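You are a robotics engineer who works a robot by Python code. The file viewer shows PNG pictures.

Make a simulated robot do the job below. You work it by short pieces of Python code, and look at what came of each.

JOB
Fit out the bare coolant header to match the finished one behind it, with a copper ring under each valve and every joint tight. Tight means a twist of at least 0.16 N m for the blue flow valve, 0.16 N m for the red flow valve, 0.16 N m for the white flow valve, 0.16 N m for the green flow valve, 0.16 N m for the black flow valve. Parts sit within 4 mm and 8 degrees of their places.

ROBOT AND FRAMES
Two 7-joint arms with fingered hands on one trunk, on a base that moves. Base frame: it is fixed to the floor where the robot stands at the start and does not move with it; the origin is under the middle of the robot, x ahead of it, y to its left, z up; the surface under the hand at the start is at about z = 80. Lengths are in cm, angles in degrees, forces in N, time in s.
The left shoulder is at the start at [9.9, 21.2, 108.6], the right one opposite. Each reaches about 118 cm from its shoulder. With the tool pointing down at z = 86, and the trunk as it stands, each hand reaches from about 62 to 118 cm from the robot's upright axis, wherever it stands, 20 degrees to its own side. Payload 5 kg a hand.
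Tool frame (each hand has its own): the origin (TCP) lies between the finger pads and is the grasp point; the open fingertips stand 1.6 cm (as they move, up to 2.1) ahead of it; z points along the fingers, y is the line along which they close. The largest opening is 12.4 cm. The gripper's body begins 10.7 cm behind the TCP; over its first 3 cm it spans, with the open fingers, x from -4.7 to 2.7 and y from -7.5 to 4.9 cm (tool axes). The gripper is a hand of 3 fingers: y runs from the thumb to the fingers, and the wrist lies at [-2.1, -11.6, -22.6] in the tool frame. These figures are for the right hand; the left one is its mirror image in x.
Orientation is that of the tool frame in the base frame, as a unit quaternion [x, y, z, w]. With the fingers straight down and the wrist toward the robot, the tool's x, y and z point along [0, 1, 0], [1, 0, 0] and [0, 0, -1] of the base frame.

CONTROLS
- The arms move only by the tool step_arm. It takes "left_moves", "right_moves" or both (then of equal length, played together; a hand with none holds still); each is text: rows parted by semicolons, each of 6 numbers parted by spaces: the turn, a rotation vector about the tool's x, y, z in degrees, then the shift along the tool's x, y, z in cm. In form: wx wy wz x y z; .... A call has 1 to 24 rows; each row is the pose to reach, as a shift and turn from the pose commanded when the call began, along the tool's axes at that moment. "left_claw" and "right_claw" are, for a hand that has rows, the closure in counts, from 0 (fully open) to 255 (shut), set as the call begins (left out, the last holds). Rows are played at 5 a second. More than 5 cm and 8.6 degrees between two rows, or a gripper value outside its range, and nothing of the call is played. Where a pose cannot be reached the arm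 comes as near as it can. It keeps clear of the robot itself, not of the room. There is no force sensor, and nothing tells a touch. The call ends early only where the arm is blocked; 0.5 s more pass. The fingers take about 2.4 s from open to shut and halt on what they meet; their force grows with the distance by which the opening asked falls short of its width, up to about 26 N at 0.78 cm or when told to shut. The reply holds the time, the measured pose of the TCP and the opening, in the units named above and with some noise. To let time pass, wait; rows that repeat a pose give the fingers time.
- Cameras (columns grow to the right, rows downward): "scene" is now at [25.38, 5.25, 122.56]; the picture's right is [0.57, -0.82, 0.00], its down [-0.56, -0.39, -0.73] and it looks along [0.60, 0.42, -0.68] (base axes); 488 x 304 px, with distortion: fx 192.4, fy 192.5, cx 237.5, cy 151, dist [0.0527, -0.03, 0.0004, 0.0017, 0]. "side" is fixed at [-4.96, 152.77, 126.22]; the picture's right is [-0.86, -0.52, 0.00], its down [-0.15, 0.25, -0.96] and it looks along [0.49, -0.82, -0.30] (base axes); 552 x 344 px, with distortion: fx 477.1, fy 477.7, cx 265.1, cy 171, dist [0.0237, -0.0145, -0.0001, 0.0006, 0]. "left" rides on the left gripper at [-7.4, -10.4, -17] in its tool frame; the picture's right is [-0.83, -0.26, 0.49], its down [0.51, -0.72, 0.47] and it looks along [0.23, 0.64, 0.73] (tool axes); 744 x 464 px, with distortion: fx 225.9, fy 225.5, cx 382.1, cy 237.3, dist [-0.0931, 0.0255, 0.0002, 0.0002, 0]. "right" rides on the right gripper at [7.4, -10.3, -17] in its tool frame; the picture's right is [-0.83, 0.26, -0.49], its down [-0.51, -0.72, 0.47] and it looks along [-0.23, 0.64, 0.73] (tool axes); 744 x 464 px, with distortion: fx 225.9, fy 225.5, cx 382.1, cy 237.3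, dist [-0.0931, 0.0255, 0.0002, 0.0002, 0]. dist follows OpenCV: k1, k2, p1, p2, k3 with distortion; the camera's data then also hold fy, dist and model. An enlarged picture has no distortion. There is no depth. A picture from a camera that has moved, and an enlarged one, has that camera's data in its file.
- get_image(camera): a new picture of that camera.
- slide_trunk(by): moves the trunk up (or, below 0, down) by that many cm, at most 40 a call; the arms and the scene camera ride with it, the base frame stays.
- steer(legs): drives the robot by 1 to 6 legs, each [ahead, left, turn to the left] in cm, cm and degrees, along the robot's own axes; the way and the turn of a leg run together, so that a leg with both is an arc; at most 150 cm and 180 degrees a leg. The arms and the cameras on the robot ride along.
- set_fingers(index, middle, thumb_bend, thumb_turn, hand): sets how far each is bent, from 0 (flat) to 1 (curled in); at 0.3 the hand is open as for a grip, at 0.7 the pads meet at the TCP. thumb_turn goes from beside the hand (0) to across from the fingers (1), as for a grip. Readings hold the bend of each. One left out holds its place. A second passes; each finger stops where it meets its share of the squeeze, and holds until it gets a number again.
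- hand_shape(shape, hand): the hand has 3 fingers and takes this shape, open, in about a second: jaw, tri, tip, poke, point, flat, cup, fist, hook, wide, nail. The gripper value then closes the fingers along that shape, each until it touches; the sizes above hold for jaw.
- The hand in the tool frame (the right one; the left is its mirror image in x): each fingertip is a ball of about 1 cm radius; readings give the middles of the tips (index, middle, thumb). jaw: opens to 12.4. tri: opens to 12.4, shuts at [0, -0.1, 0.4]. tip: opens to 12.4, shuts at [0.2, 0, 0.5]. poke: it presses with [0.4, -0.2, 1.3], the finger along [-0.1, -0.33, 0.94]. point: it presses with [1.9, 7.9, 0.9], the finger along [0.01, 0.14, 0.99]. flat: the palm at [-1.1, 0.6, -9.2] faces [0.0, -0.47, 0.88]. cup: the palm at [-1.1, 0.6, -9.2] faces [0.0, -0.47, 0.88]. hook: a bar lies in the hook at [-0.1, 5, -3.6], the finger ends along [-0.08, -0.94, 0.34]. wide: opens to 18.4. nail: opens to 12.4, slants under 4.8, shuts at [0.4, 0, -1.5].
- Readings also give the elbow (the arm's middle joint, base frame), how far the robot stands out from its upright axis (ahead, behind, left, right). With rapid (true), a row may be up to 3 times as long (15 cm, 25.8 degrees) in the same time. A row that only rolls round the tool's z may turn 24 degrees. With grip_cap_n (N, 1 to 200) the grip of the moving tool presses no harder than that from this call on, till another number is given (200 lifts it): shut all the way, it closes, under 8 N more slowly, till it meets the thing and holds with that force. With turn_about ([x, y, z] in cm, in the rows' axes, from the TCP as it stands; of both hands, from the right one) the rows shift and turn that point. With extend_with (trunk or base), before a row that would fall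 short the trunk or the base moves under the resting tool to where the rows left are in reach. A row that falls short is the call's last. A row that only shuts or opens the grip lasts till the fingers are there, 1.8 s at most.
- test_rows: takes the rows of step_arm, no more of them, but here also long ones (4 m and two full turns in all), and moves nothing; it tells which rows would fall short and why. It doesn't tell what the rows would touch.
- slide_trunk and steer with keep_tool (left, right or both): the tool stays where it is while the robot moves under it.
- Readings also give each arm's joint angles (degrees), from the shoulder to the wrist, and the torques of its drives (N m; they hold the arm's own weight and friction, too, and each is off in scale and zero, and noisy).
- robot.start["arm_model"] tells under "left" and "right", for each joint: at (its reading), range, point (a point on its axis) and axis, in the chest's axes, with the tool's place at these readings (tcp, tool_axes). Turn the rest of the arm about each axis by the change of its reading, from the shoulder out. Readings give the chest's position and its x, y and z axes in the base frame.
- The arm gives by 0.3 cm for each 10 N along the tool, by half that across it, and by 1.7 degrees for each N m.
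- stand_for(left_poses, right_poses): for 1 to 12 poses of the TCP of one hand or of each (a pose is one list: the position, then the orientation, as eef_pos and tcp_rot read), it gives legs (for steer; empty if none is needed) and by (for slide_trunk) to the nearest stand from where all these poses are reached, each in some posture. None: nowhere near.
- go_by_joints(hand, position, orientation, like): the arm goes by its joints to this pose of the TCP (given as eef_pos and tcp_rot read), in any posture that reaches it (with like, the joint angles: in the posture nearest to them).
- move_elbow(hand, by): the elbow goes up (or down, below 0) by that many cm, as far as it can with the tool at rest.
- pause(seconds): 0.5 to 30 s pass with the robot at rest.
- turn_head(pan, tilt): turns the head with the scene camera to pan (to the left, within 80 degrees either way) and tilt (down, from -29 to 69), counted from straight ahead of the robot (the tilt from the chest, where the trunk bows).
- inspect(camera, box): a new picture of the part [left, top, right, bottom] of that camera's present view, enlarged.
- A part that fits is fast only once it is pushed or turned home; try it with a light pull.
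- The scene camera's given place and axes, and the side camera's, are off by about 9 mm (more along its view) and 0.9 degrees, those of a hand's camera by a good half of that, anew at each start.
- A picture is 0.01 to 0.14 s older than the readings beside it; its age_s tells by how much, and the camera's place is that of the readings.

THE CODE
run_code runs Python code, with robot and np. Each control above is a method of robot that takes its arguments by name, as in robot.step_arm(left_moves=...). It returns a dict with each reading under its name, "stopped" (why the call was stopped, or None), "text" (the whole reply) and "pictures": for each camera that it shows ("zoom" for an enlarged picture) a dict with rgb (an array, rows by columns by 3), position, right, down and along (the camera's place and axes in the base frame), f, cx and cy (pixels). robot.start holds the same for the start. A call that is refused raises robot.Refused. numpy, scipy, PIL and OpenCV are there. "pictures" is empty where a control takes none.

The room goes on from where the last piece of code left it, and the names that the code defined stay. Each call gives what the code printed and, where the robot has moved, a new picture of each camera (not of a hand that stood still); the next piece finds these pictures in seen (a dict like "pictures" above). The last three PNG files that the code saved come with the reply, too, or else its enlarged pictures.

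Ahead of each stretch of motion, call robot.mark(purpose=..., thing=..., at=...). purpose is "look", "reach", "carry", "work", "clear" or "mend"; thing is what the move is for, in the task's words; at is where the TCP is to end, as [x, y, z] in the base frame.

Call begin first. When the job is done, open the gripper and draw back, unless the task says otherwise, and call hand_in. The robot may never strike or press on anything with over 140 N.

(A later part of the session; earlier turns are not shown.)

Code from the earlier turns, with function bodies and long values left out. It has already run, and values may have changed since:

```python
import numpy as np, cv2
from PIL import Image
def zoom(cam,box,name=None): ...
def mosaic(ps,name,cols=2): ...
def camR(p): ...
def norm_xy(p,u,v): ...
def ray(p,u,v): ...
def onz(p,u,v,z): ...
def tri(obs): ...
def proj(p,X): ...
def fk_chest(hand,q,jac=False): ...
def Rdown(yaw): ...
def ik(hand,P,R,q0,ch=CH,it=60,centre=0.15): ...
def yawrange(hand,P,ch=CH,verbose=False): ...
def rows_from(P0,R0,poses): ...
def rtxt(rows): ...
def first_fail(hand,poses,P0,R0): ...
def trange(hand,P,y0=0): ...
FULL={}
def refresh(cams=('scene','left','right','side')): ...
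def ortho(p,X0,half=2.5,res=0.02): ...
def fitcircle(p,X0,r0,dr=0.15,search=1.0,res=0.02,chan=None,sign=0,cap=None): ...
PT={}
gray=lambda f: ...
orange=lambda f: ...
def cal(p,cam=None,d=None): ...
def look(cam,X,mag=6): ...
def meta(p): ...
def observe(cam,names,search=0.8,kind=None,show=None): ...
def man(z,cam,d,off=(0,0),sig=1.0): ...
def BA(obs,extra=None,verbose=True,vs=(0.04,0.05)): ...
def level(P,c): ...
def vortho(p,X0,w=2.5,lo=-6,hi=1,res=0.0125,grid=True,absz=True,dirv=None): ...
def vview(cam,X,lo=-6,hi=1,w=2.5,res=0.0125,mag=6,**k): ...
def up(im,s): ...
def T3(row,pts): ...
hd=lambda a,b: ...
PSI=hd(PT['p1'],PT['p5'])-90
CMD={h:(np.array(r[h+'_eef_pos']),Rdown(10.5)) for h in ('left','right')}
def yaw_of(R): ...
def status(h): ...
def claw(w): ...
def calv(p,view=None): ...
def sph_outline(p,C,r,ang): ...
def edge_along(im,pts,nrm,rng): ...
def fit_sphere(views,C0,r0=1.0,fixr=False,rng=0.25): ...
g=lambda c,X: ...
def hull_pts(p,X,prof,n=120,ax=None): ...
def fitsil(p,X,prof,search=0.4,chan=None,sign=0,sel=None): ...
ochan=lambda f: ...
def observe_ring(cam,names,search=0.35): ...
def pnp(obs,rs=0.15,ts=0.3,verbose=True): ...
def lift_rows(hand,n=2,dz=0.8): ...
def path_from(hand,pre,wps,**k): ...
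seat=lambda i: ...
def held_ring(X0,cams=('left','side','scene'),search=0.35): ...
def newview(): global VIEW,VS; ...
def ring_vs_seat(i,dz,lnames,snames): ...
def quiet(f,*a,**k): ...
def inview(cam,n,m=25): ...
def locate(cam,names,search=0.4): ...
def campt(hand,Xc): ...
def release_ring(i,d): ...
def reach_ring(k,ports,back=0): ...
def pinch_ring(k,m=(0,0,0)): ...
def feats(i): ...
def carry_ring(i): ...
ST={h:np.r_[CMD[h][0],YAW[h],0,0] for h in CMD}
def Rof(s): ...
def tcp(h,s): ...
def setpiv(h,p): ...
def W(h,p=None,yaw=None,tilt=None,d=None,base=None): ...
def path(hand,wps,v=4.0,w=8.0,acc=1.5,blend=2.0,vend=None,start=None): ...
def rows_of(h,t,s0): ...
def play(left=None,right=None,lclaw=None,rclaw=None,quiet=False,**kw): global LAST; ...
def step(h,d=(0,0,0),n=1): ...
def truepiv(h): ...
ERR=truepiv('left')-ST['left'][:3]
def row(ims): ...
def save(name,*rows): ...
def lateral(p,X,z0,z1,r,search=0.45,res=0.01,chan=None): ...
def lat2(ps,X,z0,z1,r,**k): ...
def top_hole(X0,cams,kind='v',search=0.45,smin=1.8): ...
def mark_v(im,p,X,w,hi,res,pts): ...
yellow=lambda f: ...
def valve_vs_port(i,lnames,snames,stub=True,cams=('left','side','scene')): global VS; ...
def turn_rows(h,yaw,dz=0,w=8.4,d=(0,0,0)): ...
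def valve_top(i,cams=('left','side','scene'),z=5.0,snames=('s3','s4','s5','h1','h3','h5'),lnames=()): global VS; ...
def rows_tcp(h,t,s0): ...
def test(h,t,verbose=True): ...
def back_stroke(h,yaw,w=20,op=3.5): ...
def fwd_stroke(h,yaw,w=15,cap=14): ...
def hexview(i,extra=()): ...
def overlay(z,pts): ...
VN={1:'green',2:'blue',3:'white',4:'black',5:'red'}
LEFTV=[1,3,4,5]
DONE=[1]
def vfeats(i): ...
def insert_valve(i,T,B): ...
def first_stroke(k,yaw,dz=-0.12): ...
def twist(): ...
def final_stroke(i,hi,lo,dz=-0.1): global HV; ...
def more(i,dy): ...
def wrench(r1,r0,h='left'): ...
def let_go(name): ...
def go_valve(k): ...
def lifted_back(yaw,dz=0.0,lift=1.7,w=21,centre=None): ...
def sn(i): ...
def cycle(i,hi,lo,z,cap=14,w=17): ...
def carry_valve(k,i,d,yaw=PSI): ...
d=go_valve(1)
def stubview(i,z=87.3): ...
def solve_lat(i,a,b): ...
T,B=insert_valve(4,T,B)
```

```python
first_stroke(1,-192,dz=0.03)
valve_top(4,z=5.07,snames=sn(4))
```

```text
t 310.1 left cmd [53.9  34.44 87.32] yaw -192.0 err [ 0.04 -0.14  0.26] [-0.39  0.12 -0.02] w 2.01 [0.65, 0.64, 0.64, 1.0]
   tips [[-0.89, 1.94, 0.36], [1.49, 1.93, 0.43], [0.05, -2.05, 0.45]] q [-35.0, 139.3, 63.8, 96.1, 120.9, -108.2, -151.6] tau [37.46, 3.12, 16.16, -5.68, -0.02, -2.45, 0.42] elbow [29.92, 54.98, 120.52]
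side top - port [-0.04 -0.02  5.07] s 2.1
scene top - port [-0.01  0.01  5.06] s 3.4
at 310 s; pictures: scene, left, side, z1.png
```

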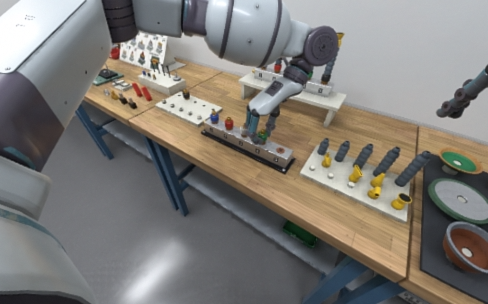

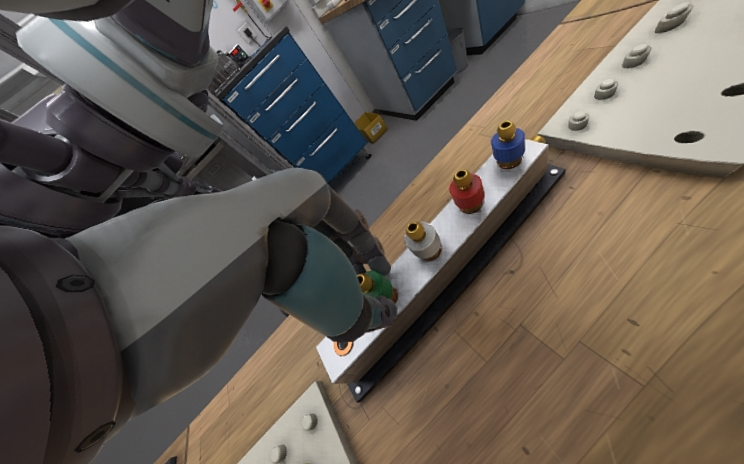

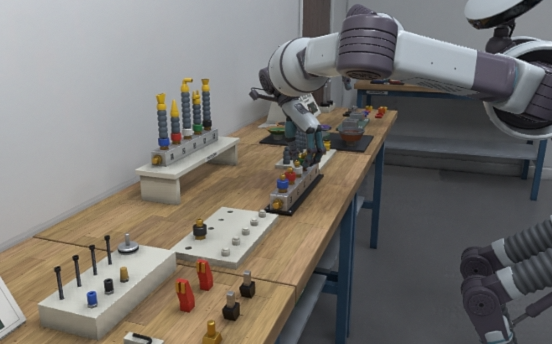

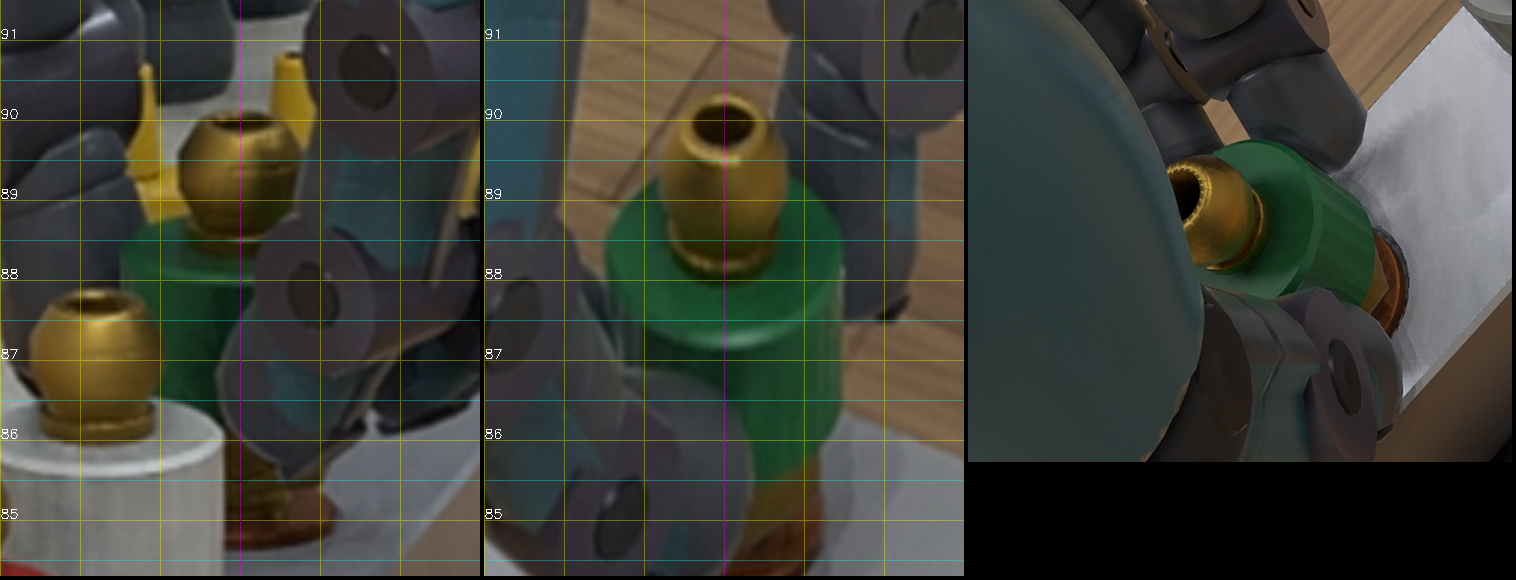

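```python
for z in (4.96,4.85,4.73,4.62):
    if not cycle(4,113,-192,z): break
```

```text
back [-24.0, 142.5, 53.1, 111.4, 97.8, -102.2, 166.0] [-0.02  0.05  0.05] [28.72, 52.96, 126.86]
t 322.0 left cmd [53.9  34.34 87.54] yaw -192.0 err [ 0.1   0.01 -0.17] [-0.07  0.09  0.07] w 1.87 [0.66, 0.63, 0.63, 1.0]
   tips [[-0.84, 1.62, 0.52], [1.63, 2.01, 0.64], [0.08, -2.18, 0.3]] q [-34.3, 139.2, 64.0, 96.5, 121.2, -108.7, -151.2] tau [42.07, 8.34, 21.65, -5.4, 1.32, -1.24, 0.03] elbow [30.0, 55.05, 120.11]
side top - port [-0.04 -0.02  4.97] s 2.1
scene top - port [-0.01  0.01  4.95] s 3.3
back [-23.3, 142.8, 52.9, 111.3, 98.5, -102.3, 166.1] [ 0.07 -0.13  0.07] [29.25, 52.89, 126.84]
t 333.0 left cmd [53.9  34.34 87.54] yaw -192.0 err [-0.07 -0.02  0.01] [-0.14  0.18  0.14] w 1.87 [0.65, 0.64, 0.63, 1.0]
   tips [[-0.94, 1.71, 0.53], [1.55, 1.85, 0.51], [-0.06, -2.22, 0.31]] q [-34.9, 138.8, 65.3, 96.6, 120.8, -109.5, -150.7] tau [41.83, 8.69, 21.06, -4.69, 1.7, -1.64, 0.09] elbow [29.84, 55.03, 119.03]
side top - port [-0.04 -0.02  4.86] s 2.2
scene top - port [-0.01  0.01  4.84] s 3.3
back [-23.0, 142.8, 52.5, 111.4, 98.7, -102.0, 166.1] [-0.15 -0.06 -0.01] [28.89, 52.48, 126.94]
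t 344.1 left cmd [53.9  34.34 87.54] yaw -192.0 err [-0.02  0.11  0.04] [-0.14  0.18 -0.09] w 2.0 [0.65, 0.64, 0.62, 1.0]
   tips [[-0.88, 1.67, 0.54], [1.61, 1.91, 0.49], [-0.01, -2.13, 0.36]] q [-33.7, 139.2, 63.8, 96.6, 121.4, -108.8, -151.3] tau [41.07, 8.75, 20.91, -5.02, 1.61, -1.42, 0.15] elbow [29.67, 55.03, 119.85]
side top - port [-0.03 -0.01  4.75] s 2.2
scene top - port [-0.01  0.01  4.72] s 3.3
back [-23.5, 142.4, 53.1, 111.4, 98.3, -102.1, 166.0] [ 0.06  0.02 -0.13] [28.86, 52.7, 126.84]
t 355.2 left cmd [53.9  34.34 87.54] yaw -192.0 err [-0.07 -0.01  0.09] [-0.32  0.03  0.07] w 1.93 [0.66, 0.64, 0.62, 1.0]
   tips [[-0.88, 1.68, 0.47], [1.54, 1.85, 0.65], [0.06, -2.27, 0.31]] q [-34.2, 139.0, 64.1, 96.6, 121.2, -108.6, -151.3] tau [41.67, 7.63, 20.11, -6.87, 0.1, -1.32, 0.3] elbow [29.5, 54.89, 119.89]
side top - port [-0.04 -0.02  4.63] s 2.2
scene top - port [-0.01  0.01  4.61] s 3.4
at 355 s; pictures: scene, side, z1.png
```

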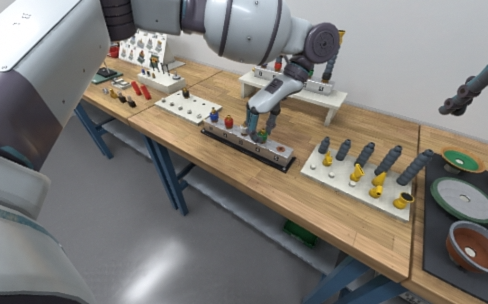

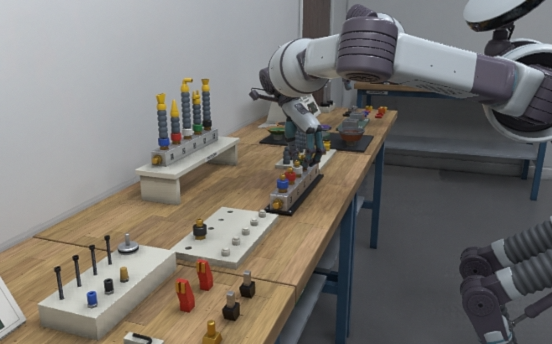

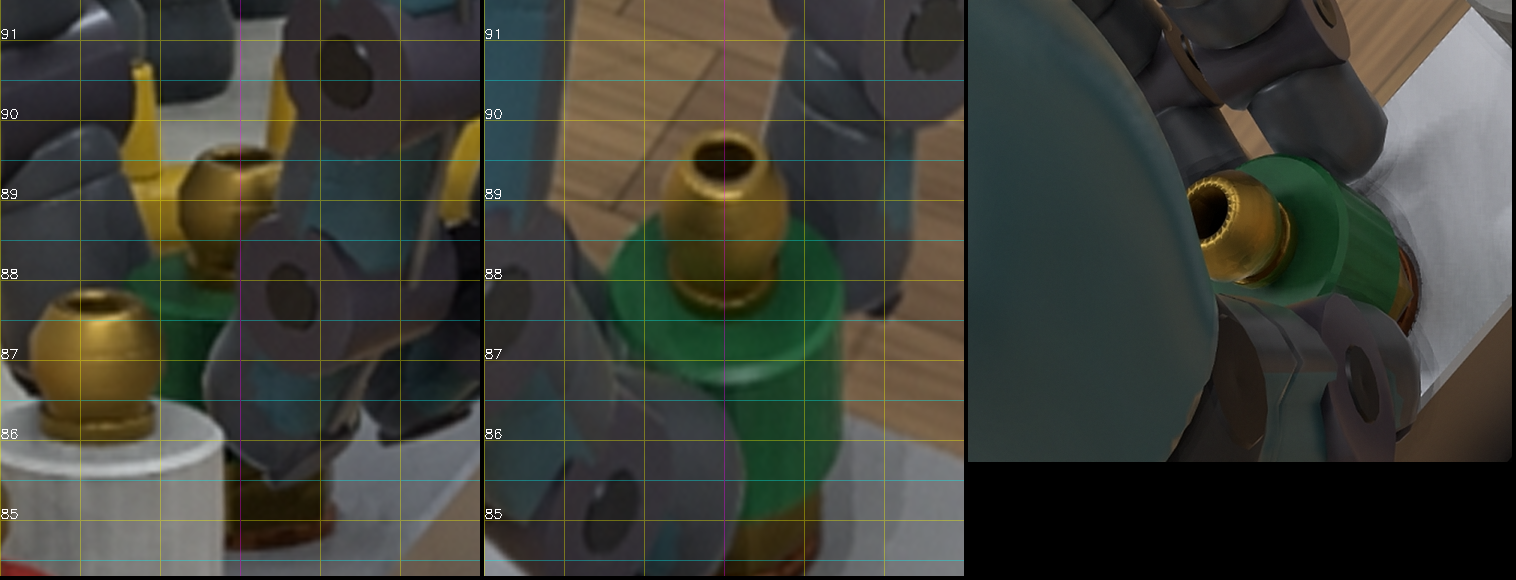

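```python
final_stroke(4,55,-45)
```

```text
t 364.0 left cmd [53.48 33.78 87.44] yaw -45.0 err [-0.08 -0.39  0.04] [ 0.04 -0.11  0.54] w 1.89 [0.68, 0.64, 0.64, 0.99]
   tips [[-0.87, 1.42, 0.42], [1.63, 1.88, 0.45], [-0.72, -1.85, 0.29]] q [-17.1, 113.4, 48.2, 118.9, 106.9, -40.5, -13.4] tau [31.39, 14.82, 22.06, -10.38, -1.88, 0.59, -0.36] elbow [9.41, 65.23, 119.47]
yaw -45 lag 0.54 deg, thumb x -0.72, tau7 -0.36
side top - port [-0.03 -0.02  4.59] s 2.3
scene top - port [-0.02  0.02  4.59] s 3.6
at 364 s; pictures: scene, left, side, z1.png
```

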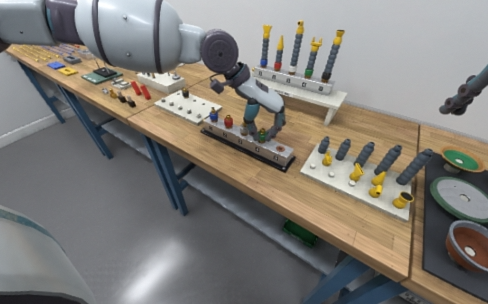

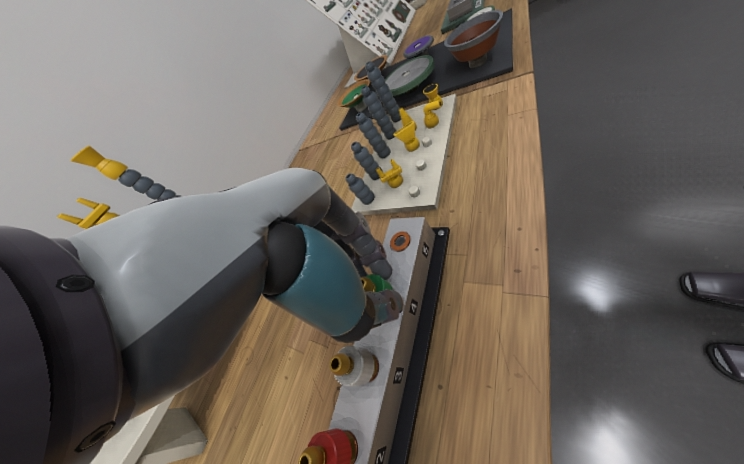

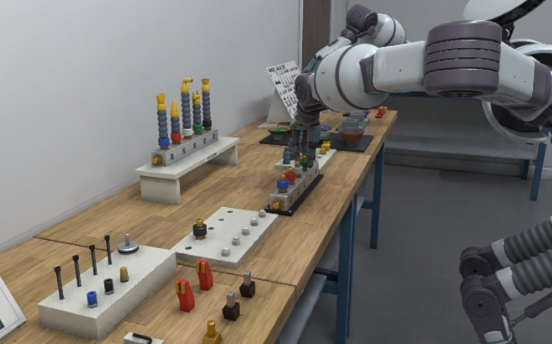

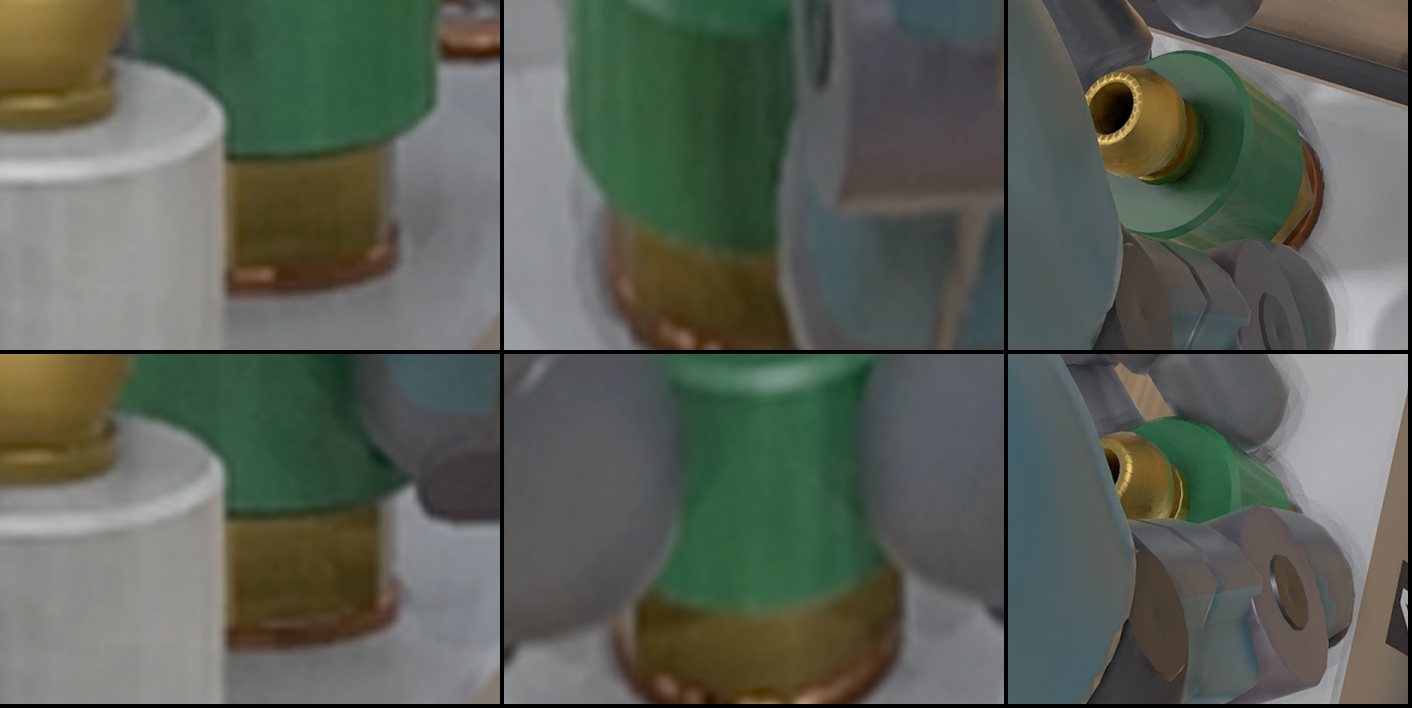

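```python
let_go('green');PT['w4']=PT['p4']+[-0.02,0,4.60];DONE.append(4)
```

```text
t 365.7 left cmd [53.48 33.78 87.44] yaw -45.0 err [ 0.16 -0.    0.13] [-0.21 -0.09 -0.08] w 4.01 [0.57, 0.58, 0.56, 1.0]
   tips [[-0.93, 2.94, 0.46], [1.42, 2.88, 0.49], [-0.14, -3.14, 0.32]] q [-17.4, 113.3, 48.6, 118.3, 107.9, -41.0, -14.8] tau [29.23, 18.31, 21.79, -4.85, 0.81, 0.32, 0.24] elbow [9.68, 65.45, 118.89]
by torques: F [0.06 8.99 0.25] M [ 0.52 -1.75  0.93] | spring-back [-0.24 -0.39 -0.09] [ 0.26 -0.02  0.62]
at 366 s; pictures: scene, left, side
```

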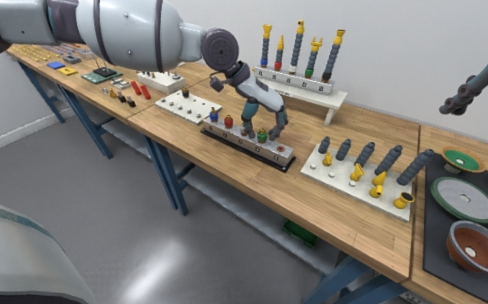

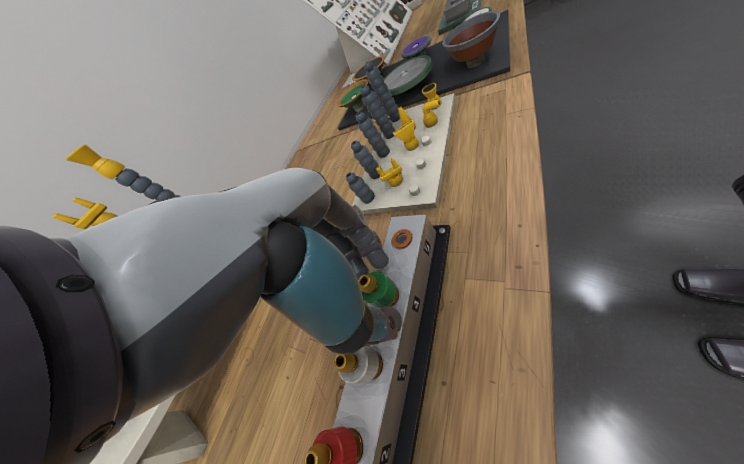

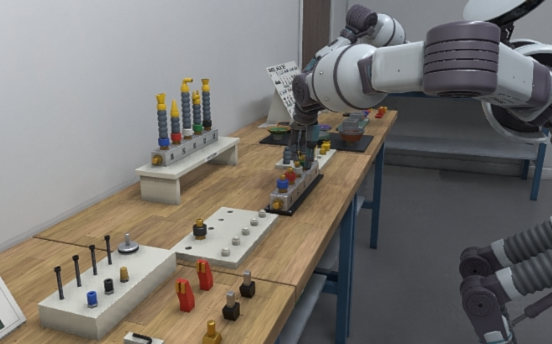

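```python
d=go_valve(4)
if d is not None and np.abs(d).max()<0.3: T,B=carry_valve(4,5,d,-16)
```

```text
left ['v4'] pnp left [-0.   -0.    0.   -0.03  0.02 -0.  ] res mm [-0.  0.]
hover [-0.    0.01  3.73]
left ['v4'] pnp left [ 0.   -0.    0.   -0.22 -0.03 -0.01] res mm [-0. -0.]
down [-0.03 -0.03 -0.07]
t 371.9 left cmd [55.5  79.3  83.77] yaw 10.7 err [-0.06 -0.14  0.01] [ 0.23  0.1  -0.12] w 1.86 [0.63, 0.63, 0.64, 1.0]
   tips [[-0.91, 1.86, 0.59], [1.47, 2.06, 0.53], [0.05, -2.17, 0.4]] q [-16.9, 101.9, 41.9, 81.7, 98.8, -42.6, -0.2] tau [27.49, 27.11, 22.44, -5.09, 0.63, 0.49, 0.22] elbow [1.34, 67.47, 114.01]
t 376.8 left cmd [54.8  27.37 89.51] yaw -16.0 err [ 0.21 -0.1  -0.  ] [-0.02 -0.16 -0.1 ] w 1.96 [0.64, 0.64, 0.64, 1.0]
   tips [[-0.87, 1.92, 0.46], [1.57, 2.0, 0.48], [0.02, -2.18, 0.4]] q [-14.9, 121.6, 48.7, 127.6, 73.2, -44.6, 49.1] tau [30.73, 14.86, 20.41, -5.81, -0.24, 0.1, 0.14] elbow [14.11, 62.67, 124.2]
left ['h1', 'h2', 'h3', 'w3'] pnp left [ 0.02  0.01  0.02  0.06 -0.28  0.24] res mm [-0.05  0.06 -0.03 -0.03  0.09 -0.    0.01 -0.02]
scene ['h1', 'h2', 'h3', 'h5', 'w1', 'w2', 'w3'] pnp scene [ 0.    0.   -0.01 -0.02  0.01 -0.01] res mm [-0.02 -0.08 -0.04  0.05  0.02  0.02  0.02 -0.03 -0.01 -0.04  0.03  0.02  0.    0.04]
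stub - port [0.15 0.01 1.75] tilt deg [ 0.2  -0.38]
top - port [ 0.17 -0.02  7.05] [0.02, 0.02] pivot - port [ 0.12 -0.08  4.38]
at 377 s; pictures: scene, left, side, z1.png
```

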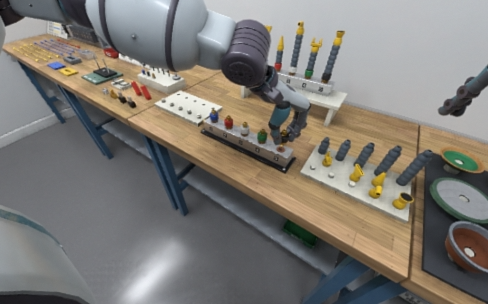

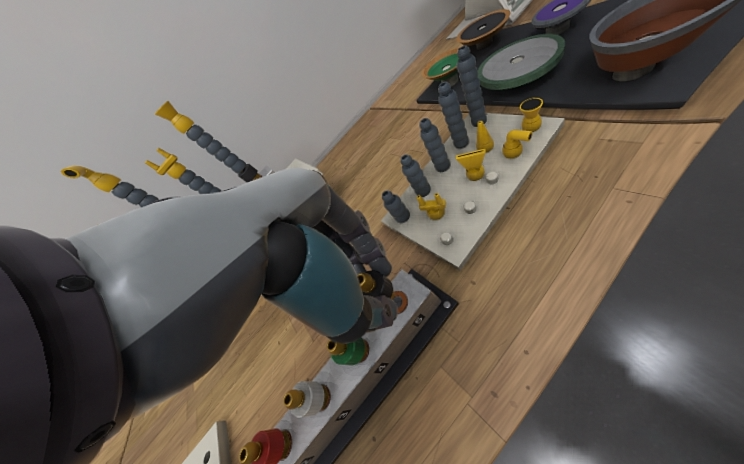

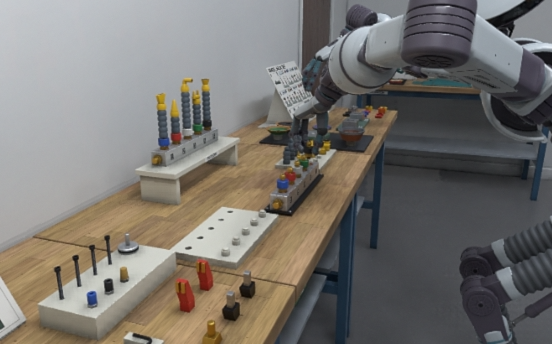

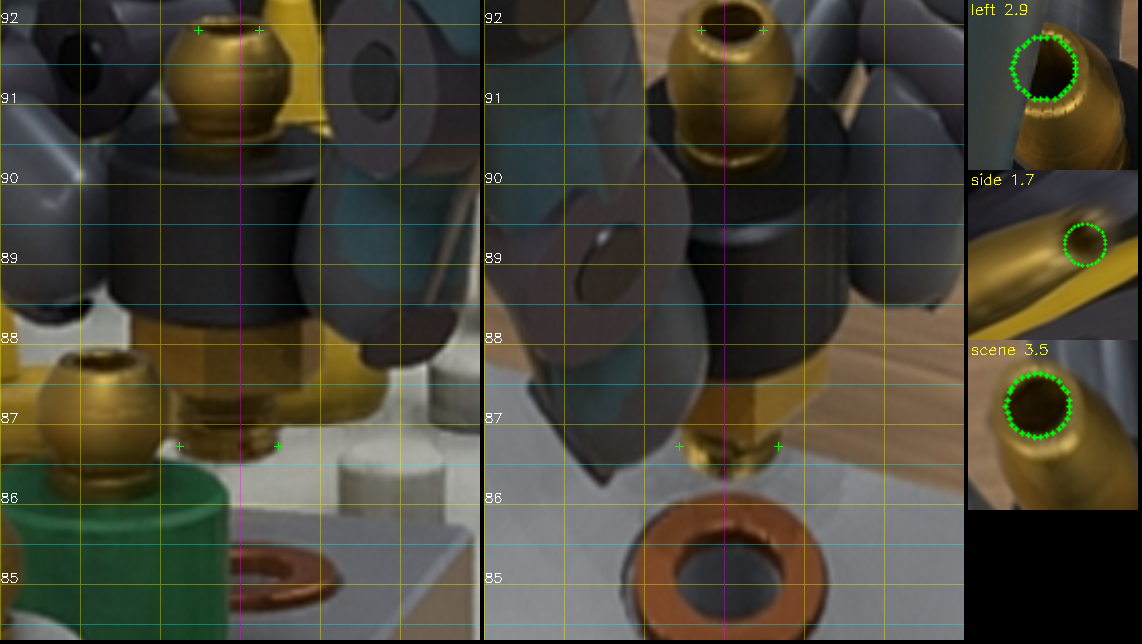

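```python
B[:2]=PT['p5'][:2]+solve_lat(5,-0.14,0.09);print(B-PT['p5'])
T,B=insert_valve(5,T,B)
setpiv('left',[0.36,0.05,0.45])
for y in (-185,-192,-200,-208): print(y,test('left',turn_rows('left',y,w=15)))
for y in (60,80,100,110): print(y,test('left',turn_rows('left',y,w=15)))
```

```text
[ 0.16 -0.01  1.75]
t 378.1 left cmd [54.65 27.38 87.46] yaw -16.0 err [-0.   -0.09  0.51] [ 0.02 -0.41 -0.1 ] w 2.02 [0.64, 0.64, 0.64, 1.0]
   tips [[-0.87, 1.92, 0.46], [1.57, 2.0, 0.48], [-0.09, -2.14, 0.43]] q [-16.3, 121.6, 47.9, 128.0, 70.1, -43.7, 50.9] tau [24.1, 14.86, 14.53, -3.95, 0.33, -1.06, 0.06] elbow [14.49, 62.91, 123.55]
left ['h1', 'h2', 'h3', 'w3'] pnp left [ 0.02 -0.02 -0.08  0.04 -0.15  0.05] res mm [-0.05 -0.03 -0.02  0.02  0.01 -0.01  0.06  0.03]
scene ['h1', 'h2', 'h3', 'h5', 'w1', 'w2', 'w3'] pnp scene [ 0.   -0.   -0.01 -0.03  0.01 -0.02] res mm [-0.03 -0.06 -0.03  0.02  0.01  0.    0.03  0.   -0.03 -0.03  0.03  0.03  0.03  0.02]
top - port [-0.17 -0.13  5.58] [0.03, 0.04, 0.01] pivot - port [-0.12 -0.03  2.84]
-185 True
-192 True
-200 True
-208 True
60 True
80 True
100 True
110 True
at 378 s; pictures: scene, left, side, z1.png
```

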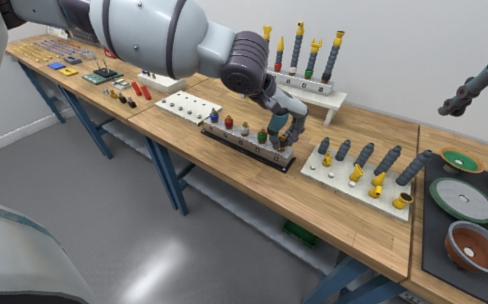

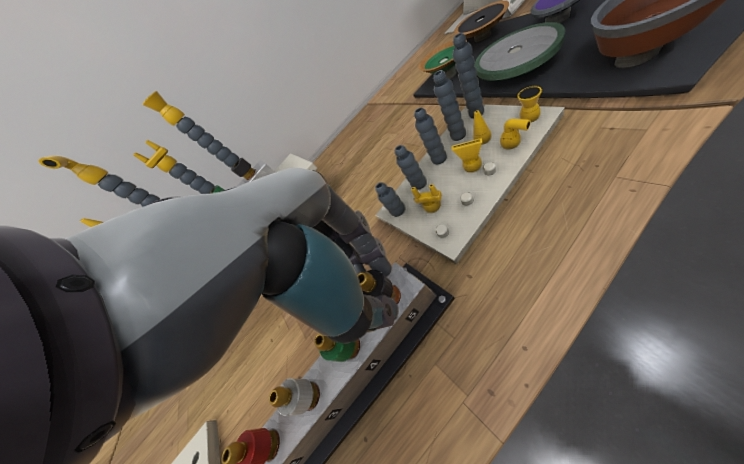

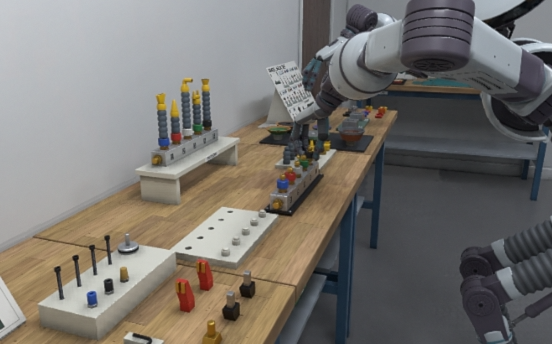

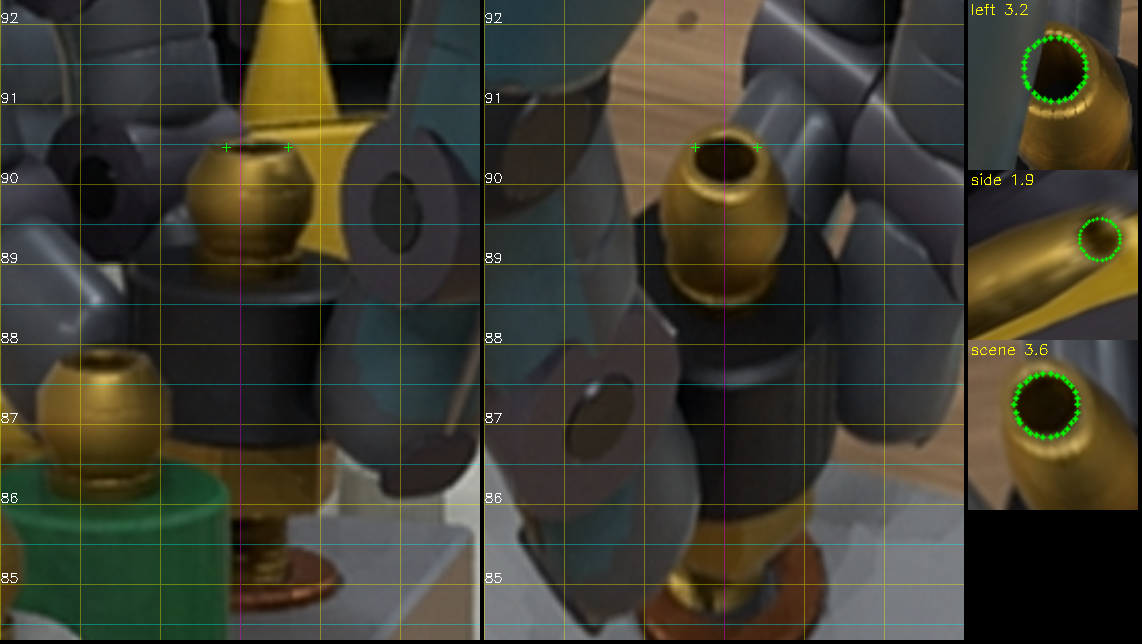

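```python
robot.mark(purpose='mend',thing='black flow valve',at=list(CMD['left'][0]))
play(path('left',[W('left',d=[0.05,0,1.1])],v=0.6))
T,B=valve_vs_port(5,*vfeats(5));Image.open('z1.png').save('z2.png');stubview(5,86.2)
```

```text
t 378.9 left cmd [54.7  27.38 88.56] yaw -16.0 err [0.02 0.03 0.05] [-0.02 -0.16 -0.01] w 2.0 [0.64, 0.64, 0.64, 1.0]
   tips [[-0.87, 1.92, 0.46], [1.57, 2.0, 0.48], [-0.09, -2.14, 0.43]] q [-15.4, 121.6, 48.0, 127.8, 71.7, -44.0, 50.0] tau [29.88, 15.61, 20.37, -6.18, -0.16, 0.14, 0.15] elbow [14.18, 62.89, 123.81]
left ['h1', 'h2', 'h3', 'w3'] pnp left [ 0.04 -0.01 -0.07  0.11 -0.1   0.14] res mm [-0.07  0.03 -0.05 -0.01  0.05 -0.04  0.07  0.01]
scene ['h1', 'h2', 'h3', 'h5', 'w1', 'w2', 'w3'] pnp scene [ 0.    0.   -0.01 -0.03  0.   -0.01] res mm [-0.05 -0.06 -0.04  0.06  0.   -0.01  0.04 -0.01 -0.03 -0.05  0.05  0.04  0.02  0.04]
stub - port [-0.    0.12  0.92] tilt deg [-1.61 -1.81]
top - port [-0.15 -0.04  6.22] [0.04, 0.05, 0.01] pivot - port [-0.13  0.06  3.5 ]
at 379 s; pictures: scene, left, side, z2.png, z1.png
```

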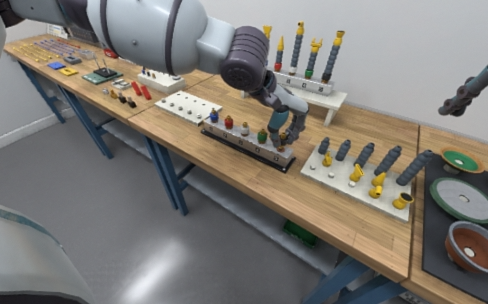

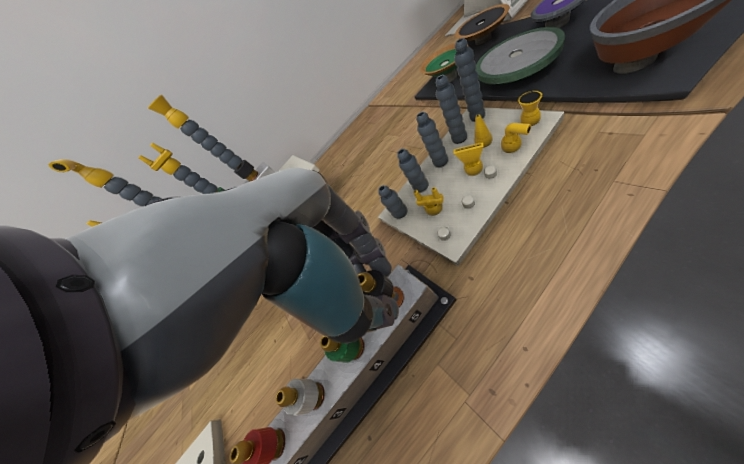

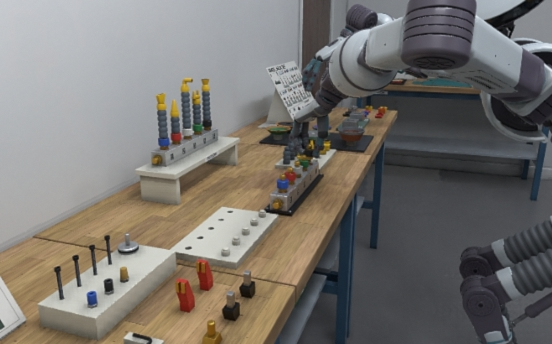

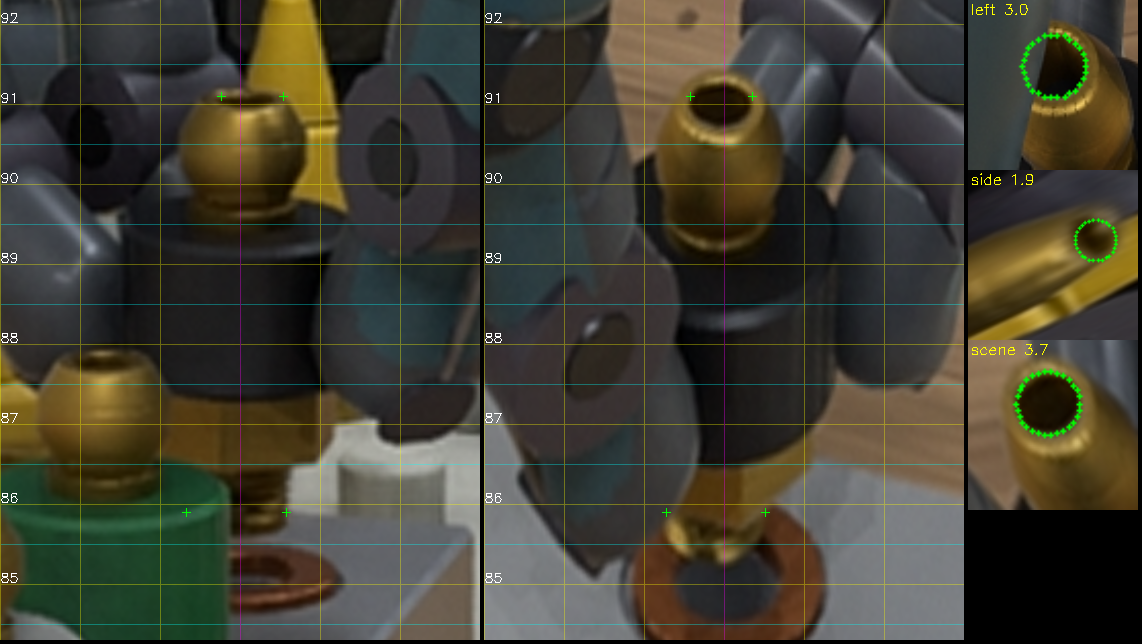

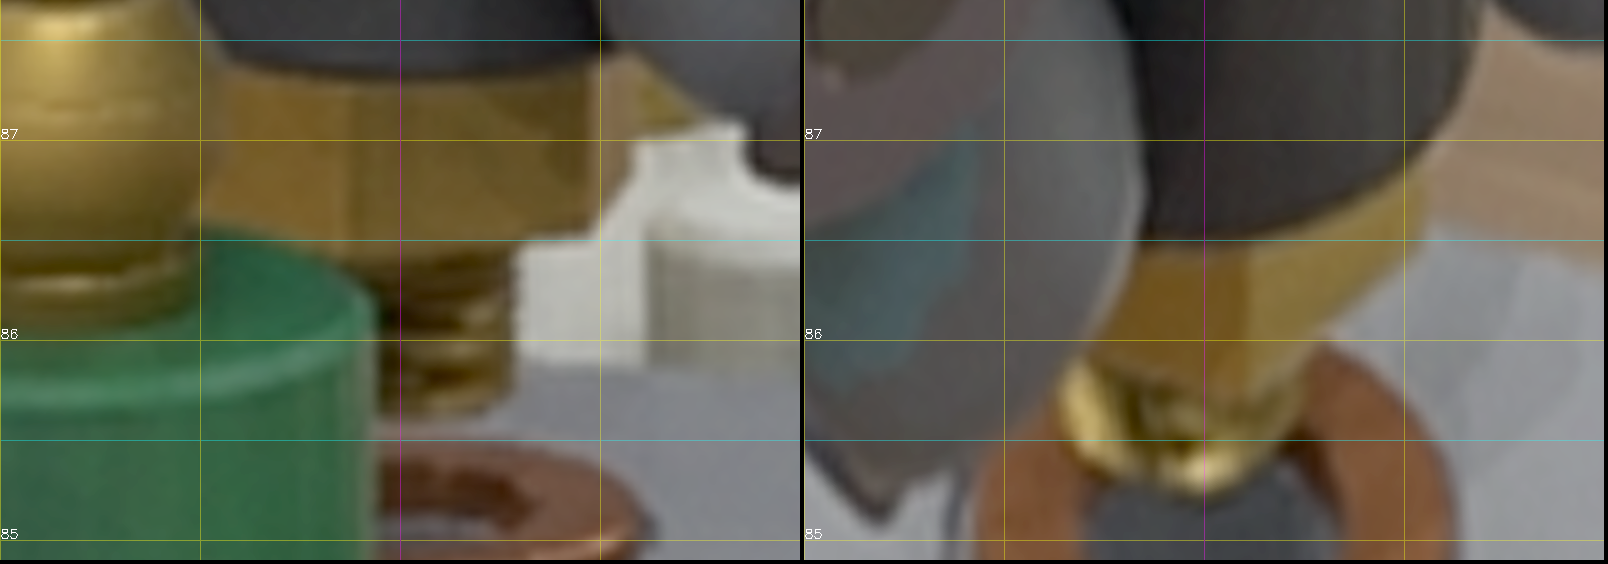

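```python
import inspect as _insp
T,B=valve_vs_port(5,*vfeats(5))
im1=np.array(Image.open('z1.png'))
stubview(5,z=86.0)
im2=np.array(Image.open('z1.png'))
save('z1.png',[im1],[im2])
status('left')
```

```text
left ['h1', 'h2', 'h3', 'w3'] pnp left [ 0.04 -0.01 -0.07  0.11 -0.1   0.14] res mm [-0.07  0.03 -0.05 -0.01  0.05 -0.04  0.07  0.01]
scene ['h1', 'h2', 'h3', 'h5', 'w1', 'w2', 'w3'] pnp scene [-0.    0.01 -0.01 -0.03  0.   -0.01] res mm [-0.04 -0.06 -0.04  0.06  0.01 -0.01  0.04 -0.01 -0.02 -0.04  0.05  0.04  0.    0.03]
stub - port [-0.    0.12  0.93] tilt deg [-1.65 -1.8 ]
top - port [-0.15 -0.04  6.23] [0.05, 0.05, 0.01] pivot - port [-0.13  0.06  3.5 ]
t 378.9 left cmd [54.7  27.38 88.56] yaw -16.0 err [0.02 0.03 0.05] [-0.02 -0.16 -0.01] w 2.0 [0.64, 0.64, 0.64, 1.0]
   tips [[-0.87, 1.92, 0.46], [1.57, 2.0, 0.48], [-0.09, -2.14, 0.43]] q [-15.4, 121.6, 48.0, 127.8, 71.7, -44.0, 50.0] tau [29.88, 15.61, 20.37, -6.18, -0.16, 0.14, 0.15] elbow [14.18, 62.89, 123.81]
at 379 s; pictures: z1.png
```

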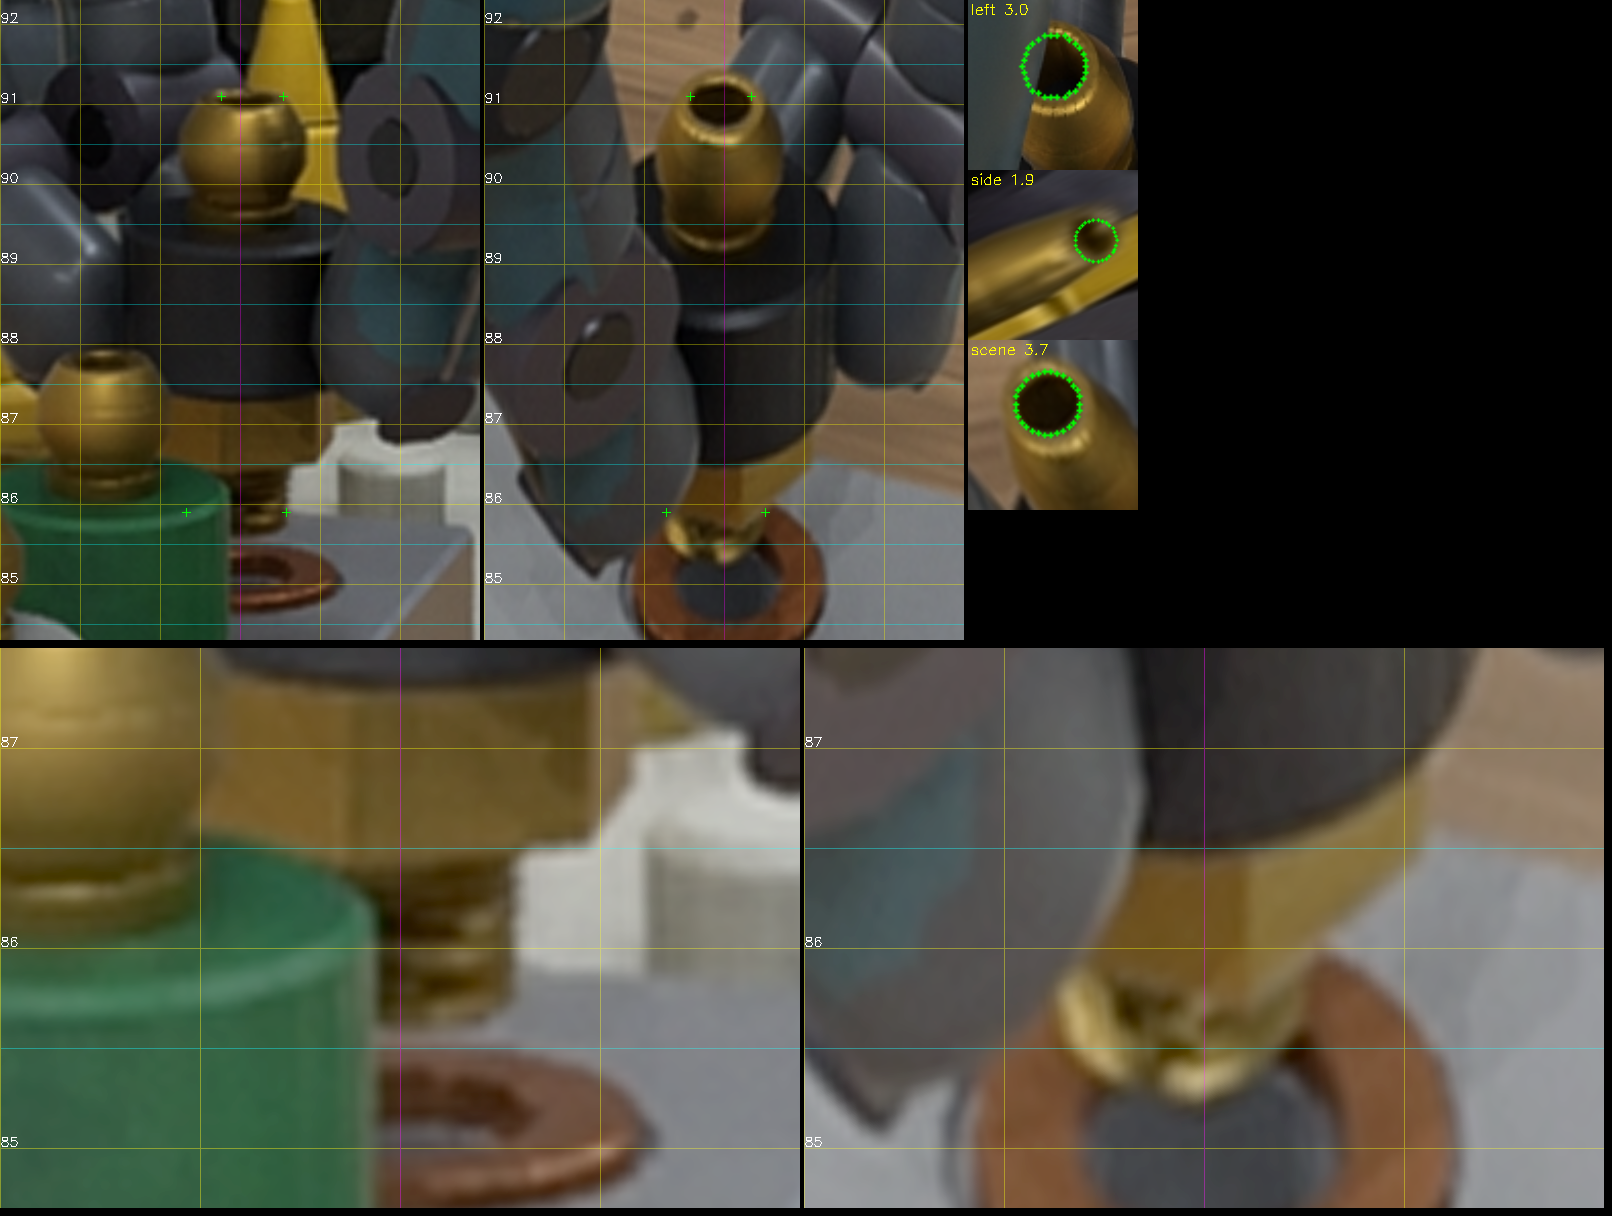

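```python
robot.mark(purpose='carry',thing='black flow valve',at=[54.7,27.27,87.4])
play(path('left',[W('left',d=[0.0,-0.11,-0.25]),W('left',d=[0.0,-0.11,-0.5])],v=0.6,vend=0.2))
T,B=valve_vs_port(5,*vfeats(5))
im1=np.array(Image.open('z1.png'))
stubview(5,z=85.6)
im2=np.array(Image.open('z1.png'))
save('z1.png',[im1],[im2])
```

```text
t 379.8 left cmd [54.7  27.27 88.06] yaw -16.0 err [0.07 0.05 0.09] [-0.02 -0.16 -0.01] w 2.0 [0.64, 0.64, 0.64, 1.0]
   tips [[-0.87, 1.92, 0.46], [1.57, 2.0, 0.48], [-0.09, -2.14, 0.43]] q [-15.9, 121.8, 47.8, 127.8, 70.8, -43.8, 50.7] tau [30.07, 15.12, 20.59, -5.33, -0.27, 0.25, 0.04] elbow [14.53, 62.72, 123.75]
left ['h1', 'h2', 'h3', 'w3'] pnp left [ 0.02 -0.04 -0.15 -0.03 -0.16  0.12] res mm [-0.06 -0.08 -0.01 -0.03  0.    0.05  0.08  0.05]
scene ['h1', 'h2', 'h3', 'h5', 'w1', 'w2', 'w3'] pnp scene [ 0.    0.01 -0.   -0.02  0.01 -0.01] res mm [-0.04 -0.06 -0.03  0.05  0.    0.01  0.03 -0.02 -0.02 -0.03  0.05  0.01  0.    0.04]
stub - port [0.06 0.02 0.46] tilt deg [-1.7  -1.84]
top - port [-0.09 -0.14  5.76] [0.05, 0.06, 0.01] pivot - port [-0.07 -0.05  3.04]
at 380 s; pictures: scene, left, side, z1.png
```

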